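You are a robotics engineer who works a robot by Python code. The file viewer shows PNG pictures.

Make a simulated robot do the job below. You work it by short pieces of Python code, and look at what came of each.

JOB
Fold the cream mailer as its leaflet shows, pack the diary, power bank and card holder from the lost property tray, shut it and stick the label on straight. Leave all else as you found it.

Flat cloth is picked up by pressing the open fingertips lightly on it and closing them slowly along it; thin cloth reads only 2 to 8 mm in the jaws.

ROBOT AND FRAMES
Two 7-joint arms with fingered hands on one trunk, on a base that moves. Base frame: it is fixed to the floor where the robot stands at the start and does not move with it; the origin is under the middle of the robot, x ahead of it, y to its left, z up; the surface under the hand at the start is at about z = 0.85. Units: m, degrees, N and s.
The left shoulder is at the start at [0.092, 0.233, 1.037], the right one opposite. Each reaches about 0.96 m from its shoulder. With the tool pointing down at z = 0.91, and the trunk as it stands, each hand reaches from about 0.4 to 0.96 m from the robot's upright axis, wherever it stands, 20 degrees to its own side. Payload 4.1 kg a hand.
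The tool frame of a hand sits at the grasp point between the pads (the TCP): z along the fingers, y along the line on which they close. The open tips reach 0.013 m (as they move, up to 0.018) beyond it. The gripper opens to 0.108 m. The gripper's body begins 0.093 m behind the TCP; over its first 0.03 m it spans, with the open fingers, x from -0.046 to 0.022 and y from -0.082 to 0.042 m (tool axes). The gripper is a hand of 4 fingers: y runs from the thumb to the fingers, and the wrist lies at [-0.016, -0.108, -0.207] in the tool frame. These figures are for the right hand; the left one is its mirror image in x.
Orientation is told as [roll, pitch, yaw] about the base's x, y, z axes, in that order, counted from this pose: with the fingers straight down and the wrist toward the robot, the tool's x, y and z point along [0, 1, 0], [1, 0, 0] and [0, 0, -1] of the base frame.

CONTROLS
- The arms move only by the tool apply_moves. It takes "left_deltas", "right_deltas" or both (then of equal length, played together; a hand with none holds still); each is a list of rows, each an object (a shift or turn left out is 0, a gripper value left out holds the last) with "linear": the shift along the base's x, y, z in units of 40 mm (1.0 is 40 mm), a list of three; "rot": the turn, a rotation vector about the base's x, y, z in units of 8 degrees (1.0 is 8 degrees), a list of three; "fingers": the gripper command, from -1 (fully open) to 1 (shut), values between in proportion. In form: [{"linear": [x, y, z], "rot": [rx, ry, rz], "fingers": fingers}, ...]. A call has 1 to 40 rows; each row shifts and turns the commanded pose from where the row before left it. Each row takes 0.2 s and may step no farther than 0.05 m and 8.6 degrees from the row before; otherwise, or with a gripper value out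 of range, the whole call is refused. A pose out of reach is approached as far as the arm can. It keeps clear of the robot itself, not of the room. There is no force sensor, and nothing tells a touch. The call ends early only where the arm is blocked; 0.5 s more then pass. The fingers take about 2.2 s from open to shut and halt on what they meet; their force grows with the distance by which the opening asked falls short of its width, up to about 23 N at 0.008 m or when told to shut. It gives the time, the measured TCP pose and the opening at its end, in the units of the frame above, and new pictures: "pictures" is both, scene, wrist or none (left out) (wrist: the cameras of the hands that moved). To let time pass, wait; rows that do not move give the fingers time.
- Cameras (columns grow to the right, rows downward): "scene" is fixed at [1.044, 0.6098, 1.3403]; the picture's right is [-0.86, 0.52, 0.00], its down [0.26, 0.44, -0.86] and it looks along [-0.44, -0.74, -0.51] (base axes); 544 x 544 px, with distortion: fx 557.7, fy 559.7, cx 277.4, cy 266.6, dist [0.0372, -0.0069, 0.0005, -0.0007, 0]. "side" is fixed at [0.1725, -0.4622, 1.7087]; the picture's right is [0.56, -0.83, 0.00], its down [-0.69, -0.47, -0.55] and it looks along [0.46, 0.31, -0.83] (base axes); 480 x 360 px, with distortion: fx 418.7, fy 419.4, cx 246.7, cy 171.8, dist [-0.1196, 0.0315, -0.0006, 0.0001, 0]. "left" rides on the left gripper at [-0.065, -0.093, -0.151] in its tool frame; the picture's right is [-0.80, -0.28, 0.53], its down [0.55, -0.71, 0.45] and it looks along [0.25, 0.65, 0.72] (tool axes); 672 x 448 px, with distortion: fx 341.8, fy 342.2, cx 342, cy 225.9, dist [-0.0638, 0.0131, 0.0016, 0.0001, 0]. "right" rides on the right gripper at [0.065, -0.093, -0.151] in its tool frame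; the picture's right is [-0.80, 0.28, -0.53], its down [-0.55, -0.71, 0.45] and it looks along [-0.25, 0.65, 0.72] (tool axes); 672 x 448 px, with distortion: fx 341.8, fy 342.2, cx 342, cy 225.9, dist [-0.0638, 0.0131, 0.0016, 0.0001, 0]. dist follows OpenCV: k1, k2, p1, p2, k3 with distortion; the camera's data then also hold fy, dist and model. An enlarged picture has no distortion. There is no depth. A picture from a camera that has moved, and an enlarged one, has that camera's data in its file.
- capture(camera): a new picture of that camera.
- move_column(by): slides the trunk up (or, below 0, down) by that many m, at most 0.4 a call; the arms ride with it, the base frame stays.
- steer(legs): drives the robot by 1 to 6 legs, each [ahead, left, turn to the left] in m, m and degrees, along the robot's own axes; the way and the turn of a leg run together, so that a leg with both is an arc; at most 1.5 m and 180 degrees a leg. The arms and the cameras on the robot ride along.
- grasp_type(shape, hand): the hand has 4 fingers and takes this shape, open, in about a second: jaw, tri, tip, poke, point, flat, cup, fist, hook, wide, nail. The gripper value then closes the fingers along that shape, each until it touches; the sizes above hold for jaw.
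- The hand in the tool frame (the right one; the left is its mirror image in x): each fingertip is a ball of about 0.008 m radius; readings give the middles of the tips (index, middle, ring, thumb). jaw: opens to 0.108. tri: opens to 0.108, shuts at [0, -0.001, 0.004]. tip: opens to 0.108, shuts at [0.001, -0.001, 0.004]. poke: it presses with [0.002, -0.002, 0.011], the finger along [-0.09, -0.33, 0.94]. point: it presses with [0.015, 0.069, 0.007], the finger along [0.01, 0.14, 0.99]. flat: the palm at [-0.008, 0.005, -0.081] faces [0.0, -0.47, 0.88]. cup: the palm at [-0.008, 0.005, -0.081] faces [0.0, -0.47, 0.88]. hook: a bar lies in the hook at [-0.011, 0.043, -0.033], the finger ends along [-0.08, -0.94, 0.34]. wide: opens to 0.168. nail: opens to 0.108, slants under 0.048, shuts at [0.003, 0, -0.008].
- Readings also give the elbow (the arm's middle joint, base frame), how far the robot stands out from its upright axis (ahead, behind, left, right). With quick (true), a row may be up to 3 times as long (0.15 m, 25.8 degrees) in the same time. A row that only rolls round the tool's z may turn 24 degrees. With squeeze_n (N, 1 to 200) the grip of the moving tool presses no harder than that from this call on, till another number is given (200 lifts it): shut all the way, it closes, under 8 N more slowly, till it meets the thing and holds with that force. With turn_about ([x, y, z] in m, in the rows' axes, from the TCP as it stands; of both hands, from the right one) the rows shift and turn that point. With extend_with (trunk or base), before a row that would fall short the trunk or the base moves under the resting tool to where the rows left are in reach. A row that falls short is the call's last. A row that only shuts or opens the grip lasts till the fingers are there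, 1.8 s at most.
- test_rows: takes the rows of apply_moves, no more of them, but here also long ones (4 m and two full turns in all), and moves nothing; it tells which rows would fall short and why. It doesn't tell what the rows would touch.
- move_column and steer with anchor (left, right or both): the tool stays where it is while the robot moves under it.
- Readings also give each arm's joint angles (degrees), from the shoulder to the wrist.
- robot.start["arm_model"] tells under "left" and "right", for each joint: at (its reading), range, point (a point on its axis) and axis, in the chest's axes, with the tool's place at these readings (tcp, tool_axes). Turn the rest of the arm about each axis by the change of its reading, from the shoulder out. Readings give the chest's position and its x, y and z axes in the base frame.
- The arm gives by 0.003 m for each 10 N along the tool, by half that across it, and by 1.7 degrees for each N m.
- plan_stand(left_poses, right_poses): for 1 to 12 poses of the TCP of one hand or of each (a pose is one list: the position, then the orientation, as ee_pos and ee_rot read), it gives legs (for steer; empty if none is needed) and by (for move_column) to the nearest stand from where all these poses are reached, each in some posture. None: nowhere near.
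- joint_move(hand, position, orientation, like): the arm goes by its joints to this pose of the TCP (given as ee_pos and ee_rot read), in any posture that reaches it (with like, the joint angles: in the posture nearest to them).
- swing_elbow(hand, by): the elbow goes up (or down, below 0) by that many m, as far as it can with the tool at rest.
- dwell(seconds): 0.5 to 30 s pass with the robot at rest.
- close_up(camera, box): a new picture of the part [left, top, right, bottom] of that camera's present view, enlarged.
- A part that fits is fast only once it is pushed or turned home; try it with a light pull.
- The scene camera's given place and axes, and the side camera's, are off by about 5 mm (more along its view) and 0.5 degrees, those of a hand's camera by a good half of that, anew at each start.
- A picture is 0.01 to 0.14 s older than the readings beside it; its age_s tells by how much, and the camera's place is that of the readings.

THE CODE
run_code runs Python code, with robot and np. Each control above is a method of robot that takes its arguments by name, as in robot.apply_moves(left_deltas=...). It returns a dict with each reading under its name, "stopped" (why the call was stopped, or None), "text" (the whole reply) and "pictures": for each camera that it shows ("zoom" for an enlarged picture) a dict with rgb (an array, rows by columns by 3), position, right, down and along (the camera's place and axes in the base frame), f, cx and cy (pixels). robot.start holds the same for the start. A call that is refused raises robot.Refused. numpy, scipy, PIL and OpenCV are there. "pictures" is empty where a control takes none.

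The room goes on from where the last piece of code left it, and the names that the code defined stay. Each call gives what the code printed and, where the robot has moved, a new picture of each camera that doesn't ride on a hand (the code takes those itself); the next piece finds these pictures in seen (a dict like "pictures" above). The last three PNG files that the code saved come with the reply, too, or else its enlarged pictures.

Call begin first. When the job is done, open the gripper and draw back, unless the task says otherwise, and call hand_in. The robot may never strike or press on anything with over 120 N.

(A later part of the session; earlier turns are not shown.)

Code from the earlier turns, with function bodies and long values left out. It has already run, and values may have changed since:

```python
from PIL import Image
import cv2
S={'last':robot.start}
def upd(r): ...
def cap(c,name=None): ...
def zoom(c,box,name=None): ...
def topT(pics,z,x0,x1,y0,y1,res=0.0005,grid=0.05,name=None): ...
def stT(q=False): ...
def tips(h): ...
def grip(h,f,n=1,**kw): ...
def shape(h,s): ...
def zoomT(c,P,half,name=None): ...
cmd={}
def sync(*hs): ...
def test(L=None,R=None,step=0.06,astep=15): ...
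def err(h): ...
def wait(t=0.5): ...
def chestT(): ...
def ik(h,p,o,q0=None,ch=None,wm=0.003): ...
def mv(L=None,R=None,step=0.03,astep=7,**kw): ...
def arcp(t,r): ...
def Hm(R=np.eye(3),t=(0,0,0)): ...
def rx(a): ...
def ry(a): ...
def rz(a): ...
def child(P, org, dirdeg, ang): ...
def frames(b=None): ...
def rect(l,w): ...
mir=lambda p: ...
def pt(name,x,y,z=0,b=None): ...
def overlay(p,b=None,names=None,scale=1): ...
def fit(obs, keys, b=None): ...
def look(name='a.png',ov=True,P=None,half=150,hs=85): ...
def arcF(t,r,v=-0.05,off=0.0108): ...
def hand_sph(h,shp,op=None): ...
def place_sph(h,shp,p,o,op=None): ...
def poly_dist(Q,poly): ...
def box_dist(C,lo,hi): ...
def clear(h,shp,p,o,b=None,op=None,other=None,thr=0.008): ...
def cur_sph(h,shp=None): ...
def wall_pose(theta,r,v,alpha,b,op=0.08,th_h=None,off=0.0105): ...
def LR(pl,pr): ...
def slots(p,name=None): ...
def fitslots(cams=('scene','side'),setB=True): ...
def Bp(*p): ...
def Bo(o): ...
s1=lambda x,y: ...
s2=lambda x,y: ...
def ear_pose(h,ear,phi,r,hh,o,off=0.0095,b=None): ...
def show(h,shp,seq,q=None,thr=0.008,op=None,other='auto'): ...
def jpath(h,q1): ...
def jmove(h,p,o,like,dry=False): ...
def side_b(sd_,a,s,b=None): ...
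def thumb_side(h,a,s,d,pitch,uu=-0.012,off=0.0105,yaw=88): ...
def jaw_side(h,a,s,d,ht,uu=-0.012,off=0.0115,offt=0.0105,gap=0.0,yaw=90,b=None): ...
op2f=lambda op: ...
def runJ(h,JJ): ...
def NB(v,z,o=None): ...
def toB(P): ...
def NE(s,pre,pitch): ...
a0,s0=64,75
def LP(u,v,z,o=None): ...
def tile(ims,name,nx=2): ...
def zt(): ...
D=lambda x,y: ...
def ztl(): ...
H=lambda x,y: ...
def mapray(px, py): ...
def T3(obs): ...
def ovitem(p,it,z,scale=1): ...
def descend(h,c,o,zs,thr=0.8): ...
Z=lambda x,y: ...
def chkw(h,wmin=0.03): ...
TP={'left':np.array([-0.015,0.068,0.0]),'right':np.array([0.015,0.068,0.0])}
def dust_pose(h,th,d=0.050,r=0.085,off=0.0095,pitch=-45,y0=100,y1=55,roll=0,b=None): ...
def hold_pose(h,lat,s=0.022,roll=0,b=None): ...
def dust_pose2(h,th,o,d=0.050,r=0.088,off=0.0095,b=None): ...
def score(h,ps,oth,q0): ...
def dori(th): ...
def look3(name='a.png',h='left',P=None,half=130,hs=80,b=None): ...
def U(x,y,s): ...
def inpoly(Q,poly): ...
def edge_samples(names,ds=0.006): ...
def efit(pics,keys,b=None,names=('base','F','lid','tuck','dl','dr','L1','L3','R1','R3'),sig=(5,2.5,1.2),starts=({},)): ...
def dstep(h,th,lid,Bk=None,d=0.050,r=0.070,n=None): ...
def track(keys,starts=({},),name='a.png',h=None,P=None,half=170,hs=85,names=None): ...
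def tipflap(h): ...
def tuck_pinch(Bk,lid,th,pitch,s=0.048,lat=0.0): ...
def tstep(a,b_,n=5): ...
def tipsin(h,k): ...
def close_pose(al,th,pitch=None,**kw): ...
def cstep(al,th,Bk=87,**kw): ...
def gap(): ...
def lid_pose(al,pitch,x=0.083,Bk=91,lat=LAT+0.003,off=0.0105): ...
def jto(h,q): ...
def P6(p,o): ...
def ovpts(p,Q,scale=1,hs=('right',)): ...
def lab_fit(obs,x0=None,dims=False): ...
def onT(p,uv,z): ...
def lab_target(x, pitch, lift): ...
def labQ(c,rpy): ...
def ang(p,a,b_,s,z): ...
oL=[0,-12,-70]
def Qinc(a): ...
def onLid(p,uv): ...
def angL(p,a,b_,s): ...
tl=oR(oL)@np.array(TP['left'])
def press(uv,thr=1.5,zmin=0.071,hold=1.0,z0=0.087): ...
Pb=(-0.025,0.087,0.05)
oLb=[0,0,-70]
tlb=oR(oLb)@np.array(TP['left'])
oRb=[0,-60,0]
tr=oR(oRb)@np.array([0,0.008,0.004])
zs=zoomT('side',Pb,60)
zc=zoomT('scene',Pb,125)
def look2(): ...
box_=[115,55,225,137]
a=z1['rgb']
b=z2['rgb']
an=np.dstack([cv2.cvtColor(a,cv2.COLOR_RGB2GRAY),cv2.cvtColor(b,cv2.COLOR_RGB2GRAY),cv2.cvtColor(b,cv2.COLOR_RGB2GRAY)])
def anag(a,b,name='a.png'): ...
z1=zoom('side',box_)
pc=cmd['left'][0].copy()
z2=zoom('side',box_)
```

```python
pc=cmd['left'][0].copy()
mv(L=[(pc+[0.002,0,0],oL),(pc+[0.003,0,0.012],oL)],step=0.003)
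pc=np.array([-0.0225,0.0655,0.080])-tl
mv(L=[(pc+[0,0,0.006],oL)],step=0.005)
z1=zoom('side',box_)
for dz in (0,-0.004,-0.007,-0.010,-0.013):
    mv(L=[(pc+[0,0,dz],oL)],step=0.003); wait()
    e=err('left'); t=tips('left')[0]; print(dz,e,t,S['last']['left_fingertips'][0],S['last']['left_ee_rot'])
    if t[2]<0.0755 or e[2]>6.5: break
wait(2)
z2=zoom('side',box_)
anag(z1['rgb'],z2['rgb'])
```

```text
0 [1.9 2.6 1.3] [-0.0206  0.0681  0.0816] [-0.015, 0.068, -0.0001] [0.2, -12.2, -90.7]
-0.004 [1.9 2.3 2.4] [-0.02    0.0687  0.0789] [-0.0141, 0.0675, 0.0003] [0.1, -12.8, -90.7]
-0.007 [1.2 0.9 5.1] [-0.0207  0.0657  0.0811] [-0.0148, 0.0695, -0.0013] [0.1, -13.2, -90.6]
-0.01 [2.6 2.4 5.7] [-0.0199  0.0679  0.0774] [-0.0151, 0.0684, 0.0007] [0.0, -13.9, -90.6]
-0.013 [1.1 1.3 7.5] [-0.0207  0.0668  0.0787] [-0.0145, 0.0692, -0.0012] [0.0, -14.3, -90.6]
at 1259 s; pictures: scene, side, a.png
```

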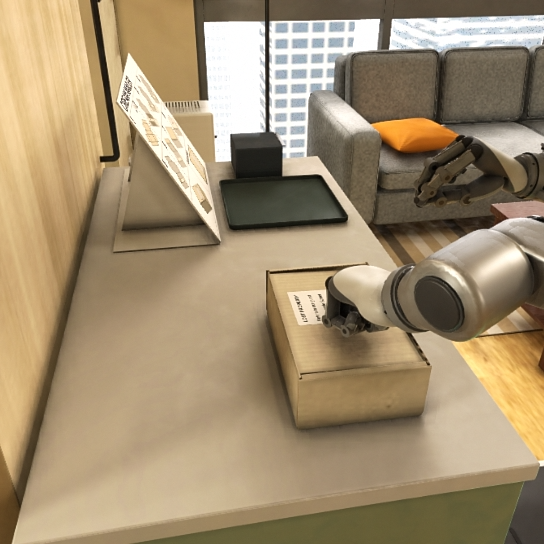

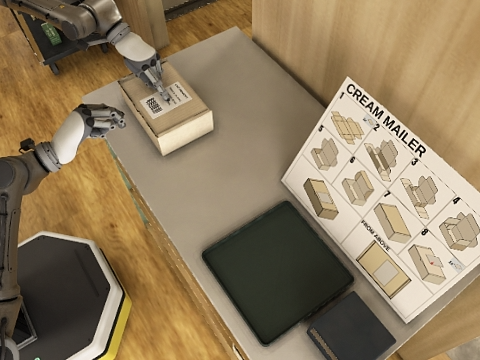

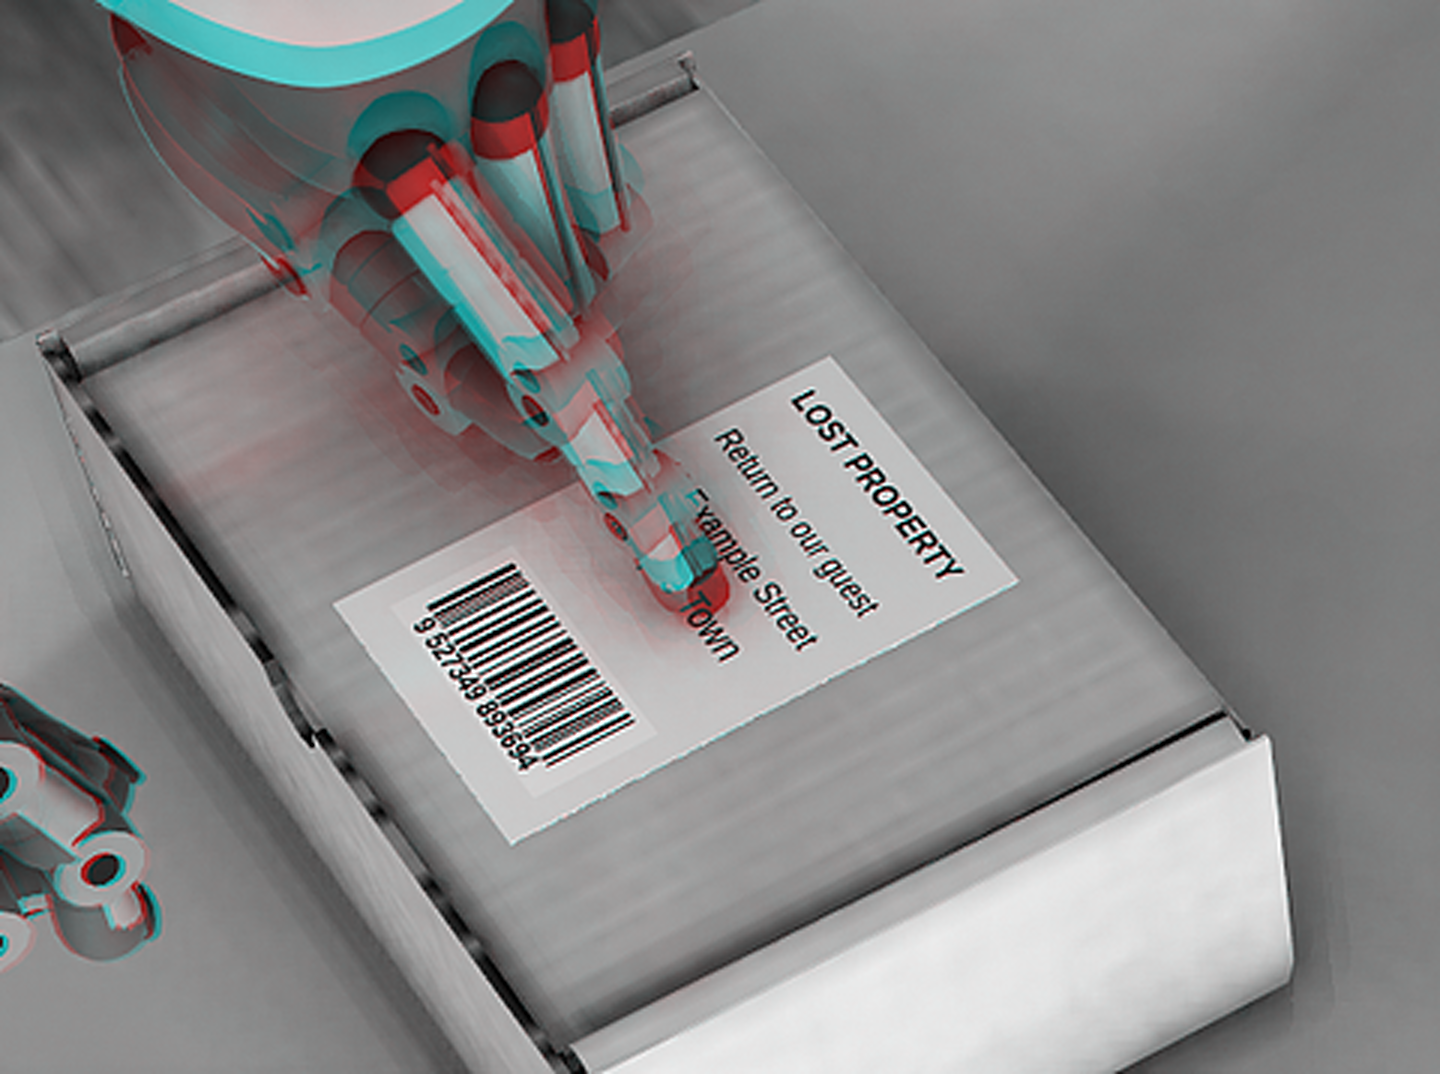

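```python
mv(L=[(pc+[0,0,0.005],oL)],step=0.004)
mv(L=[(pc+[0,0,0.06],oL)],step=0.015)
test(L=[((-0.10,0.40,0.22),[0,0,-40])],R=[((-0.20,-0.16,0.24),oRb)],step=0.03)
mv(L=[((-0.10,0.40,0.22),[0,0,-40])],step=0.03)
mv(R=[((-0.20,-0.16,0.24),oRb)],step=0.03)
shape('left','jaw'); shape('right','jaw')
grip('left',-1,2); grip('right',-1,2)
wait(15); stT(1)
zs=zoomT('side',Pb,50); zc=zoomT('scene',Pb,105)
tile([cv2.resize(zs['rgb'],None,fx=2,fy=2,interpolation=cv2.INTER_CUBIC),cv2.resize(zc['rgb'],None,fx=1.6,fy=1.6,interpolation=cv2.INTER_CUBIC)],'b.png',2)
topT([zs],0.0735,-0.12,0.08,-0.06,0.23,res=0.00025,grid=0,name='a.png')
s0=robot.start['pictures']
tile([s0['scene']['rgb'],cap('scene')['rgb'],s0['side']['rgb'],cap('side')['rgb']],'c.png',2)
```

```text
10 rows: right hand would fall short: row 4, 5, 6, 7, 8, 9, 10 (row 4: joint 4, 5 at its end (1 is at the shoulder); short by 0.007 m and 0.0 degrees; another posture of the arm reaches the last pose; with extend_with the robot looks for a place from which the rows are in reach)
left fingertips at the last pose, as now bent (base frame): [[0.731, 0.401, 1.07], [0.716, 0.479, 1.131], [0.729, 0.488, 1.138], [0.718, 0.431, 1.099]]
right fingertips at the last pose, as now bent (base frame): [[0.43, -0.016, 1.095], [0.414, -0.032, 1.088], [0.35, -0.025, 1.123], [0.421, -0.02, 1.091]]
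NOTE ['right hand out of reach, approached as far as the arm can: row 3 (row 3: joint 4, 5 at its end (1 is at the shoulder); short by 0.022 m and 0.0 degrees)']
STOP None ['right'] [array([ 21.9,  90.5, -42.1])]
Traceback (most recent call last):
  File "code217", line 5, in <module>
    mv(R=[((-0.20,-0.16,0.24),oRb)],step=0.03)
    ~~^^^^^^^^^^^^^^^^^^^^^^^^^^^^^^^^^^^^^^^^
  File "code15", line 12, in mv
    print('STOP',r['stopped'],bad,[err(h) for h in rows]); sync(*rows); raise RuntimeError('move ended early')
                                                                        ^^^^^^^^^^^^^^^^^^^^^^^^^^^^^^^^^^^^^^
RuntimeError: move ended early
at 1266 s; pictures: scene, side
```

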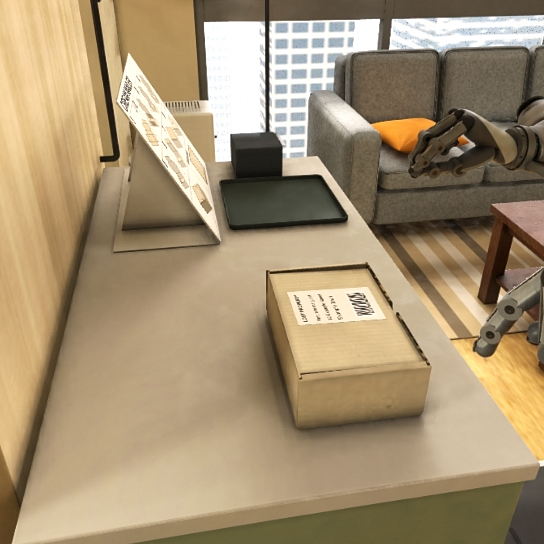

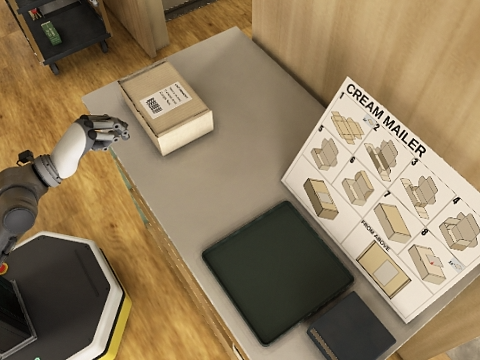

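```python
shape('left','jaw'); shape('right','jaw')
grip('left',-1,2); grip('right',-1,2)
wait(15); stT(1)
zs=zoomT('side',Pb,50); zc=zoomT('scene',Pb,105)
tile([cv2.resize(zs['rgb'],None,fx=2,fy=2,interpolation=cv2.INTER_CUBIC),cv2.resize(zc['rgb'],None,fx=1.6,fy=1.6,interpolation=cv2.INTER_CUBIC)],'b.png',2)
topT([zs],0.0735,-0.12,0.08,-0.06,0.23,res=0.00025,grid=0,name='a.png')
s0=robot.start['pictures']
print(s0.keys())
tile([s0['scene']['rgb'],cap('scene')['rgb'],s0['side']['rgb'],cap('side')['rgb']],'c.png',2)
```

```text
left [-0.0976  0.4016  0.2186] [  0.1  -0.5 -40.3] w 0.1025 jaw ('q', [42.5, 83.9, -48.2, 130.0, 71.4, -48.5, 21.3], 'el', array([-0.44,  0.71,  0.45]))
right [-0.1782 -0.0693  0.1978] [ -0.7 -60.1   0.4] w 0.1051 jaw ('q', [-22.3, 11.7, -8.7, 144.0, 164.0, 25.4, -157.7], 'el', array([-0.71, -0.2 ,  0.09]))
dict_keys(['scene', 'right', 'left', 'side'])
at 1284 s; pictures: scene, side, b.png, a.png, c.png
```

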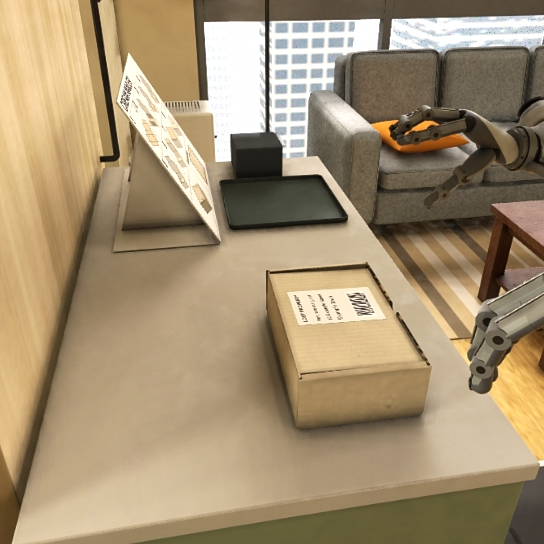

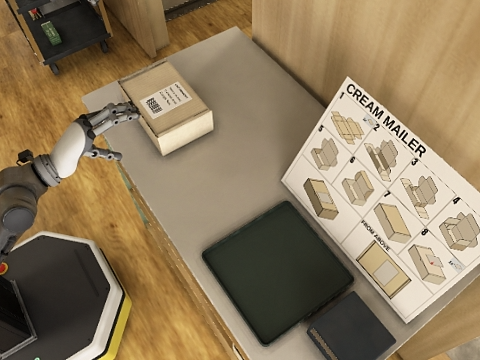

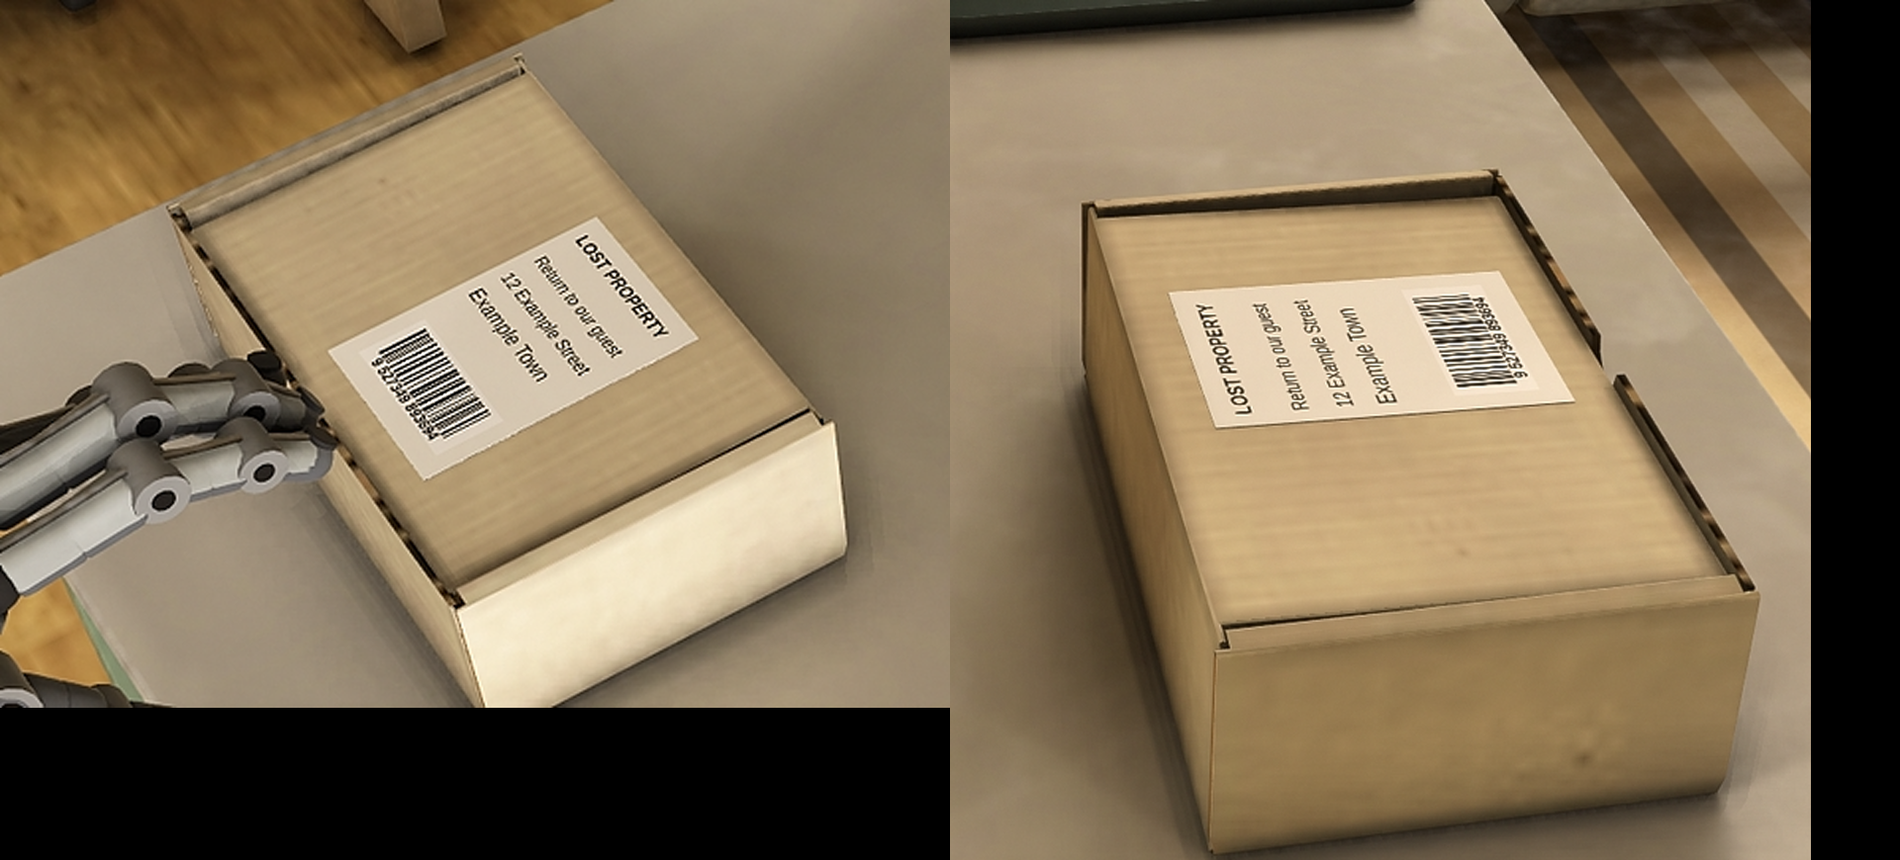

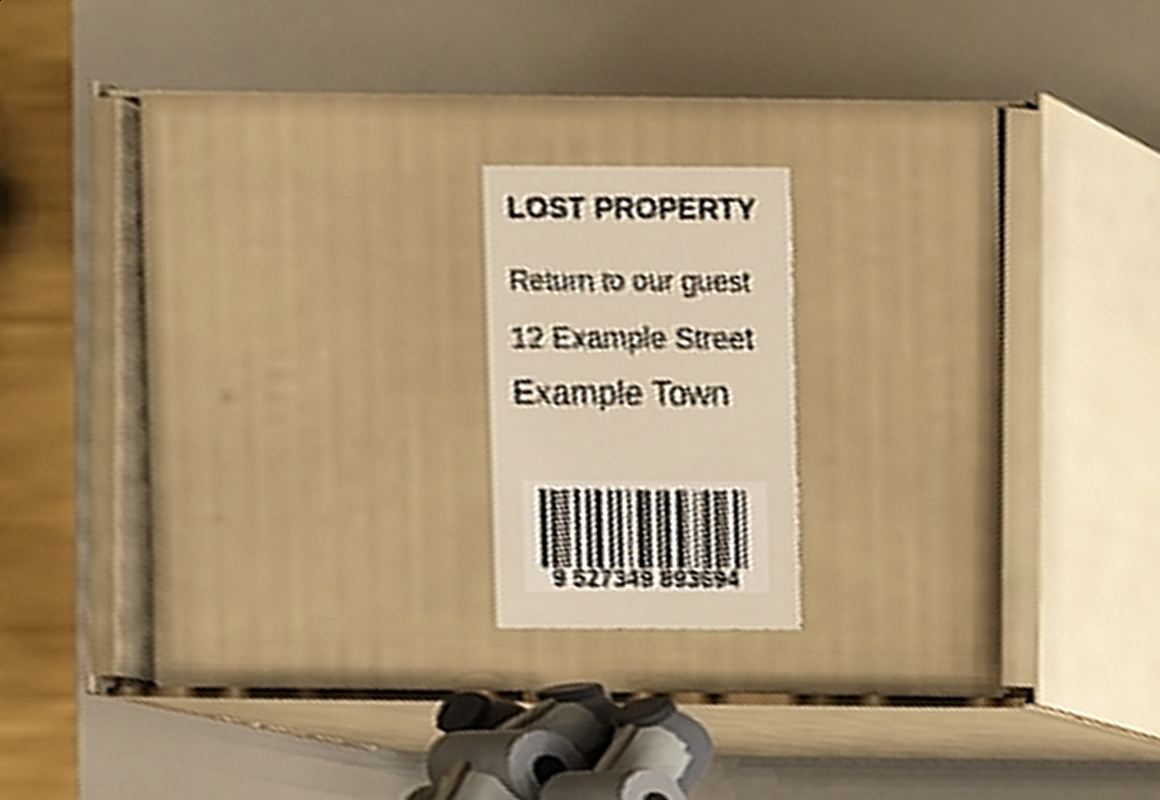

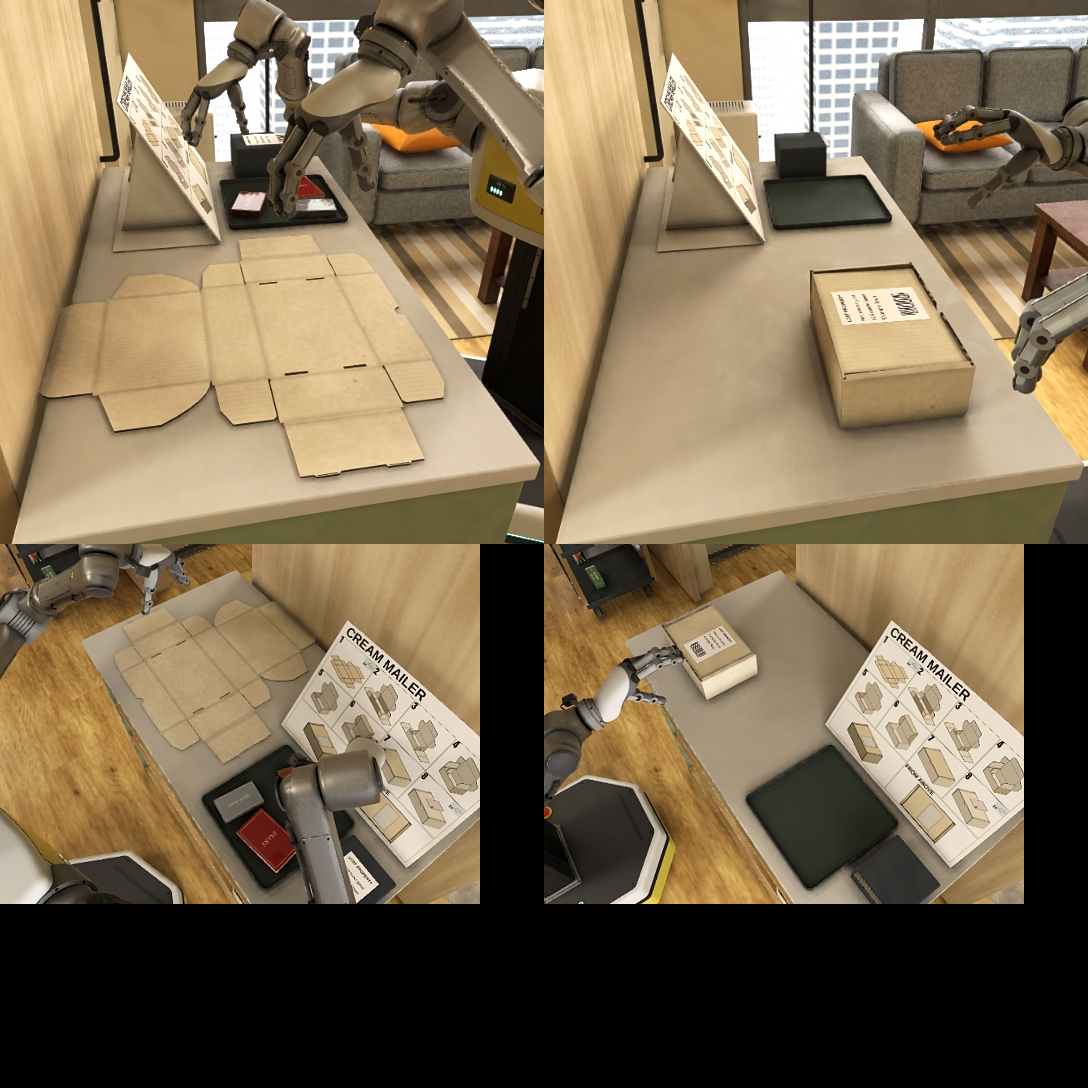

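```python
r=upd(robot.move_column(by=0.09)); print(r['stopped']); sync('left','right'); wait(2); stT(1)
zs=zoomT('side',Pb,50); zc=zoomT('scene',Pb,105)
tile([zs['rgb'],zc['rgb']],'b.png',2)
```

```text
None
left [-0.0982  0.4026  0.3094] [  0.1  -0.5 -40.3] w 0.1025 jaw ('q', [43.4, 84.4, -49.3, 130.1, 71.6, -47.9, 21.5], 'el', array([-0.44,  0.7 ,  0.54]))
right [-0.1779 -0.0706  0.2877] [ -0.7 -60.1   0.4] w 0.1051 jaw ('q', [-22.0, 12.1, -8.8, 144.3, 163.5, 26.0, -157.0], 'el', array([-0.71, -0.2 ,  0.18]))
at 1288 s; pictures: scene, side, b.png
```

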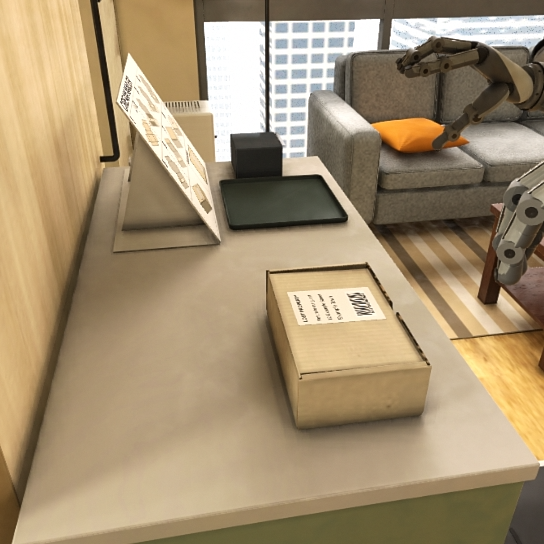

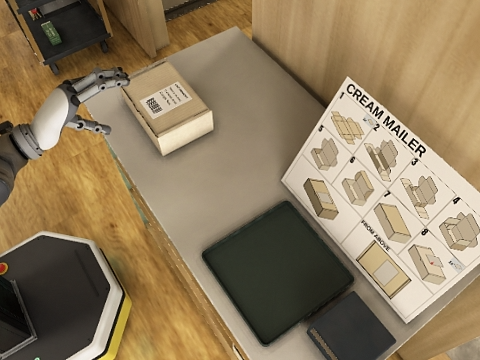

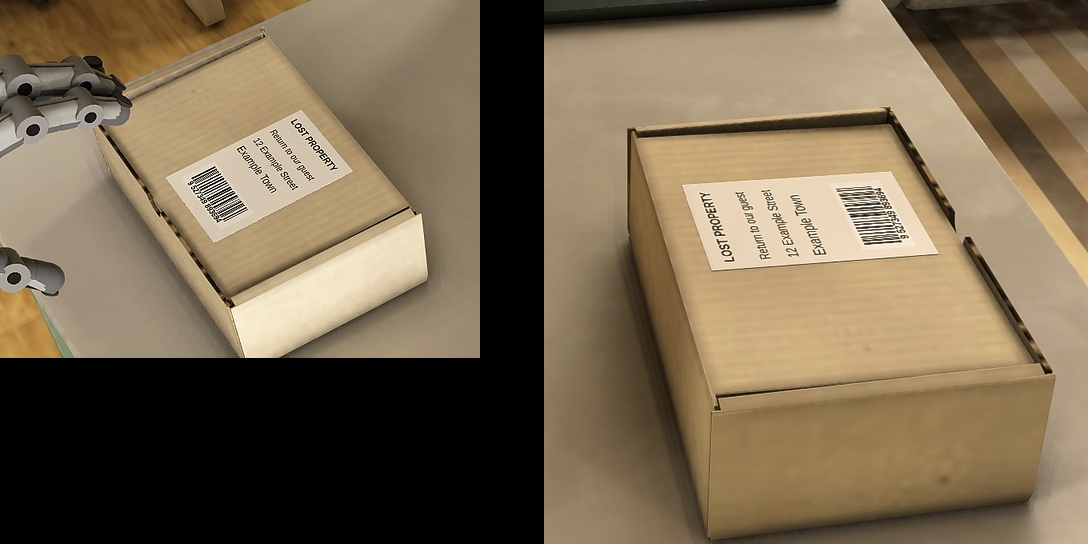

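Request:
hand_in()

```text
Handed in.
```

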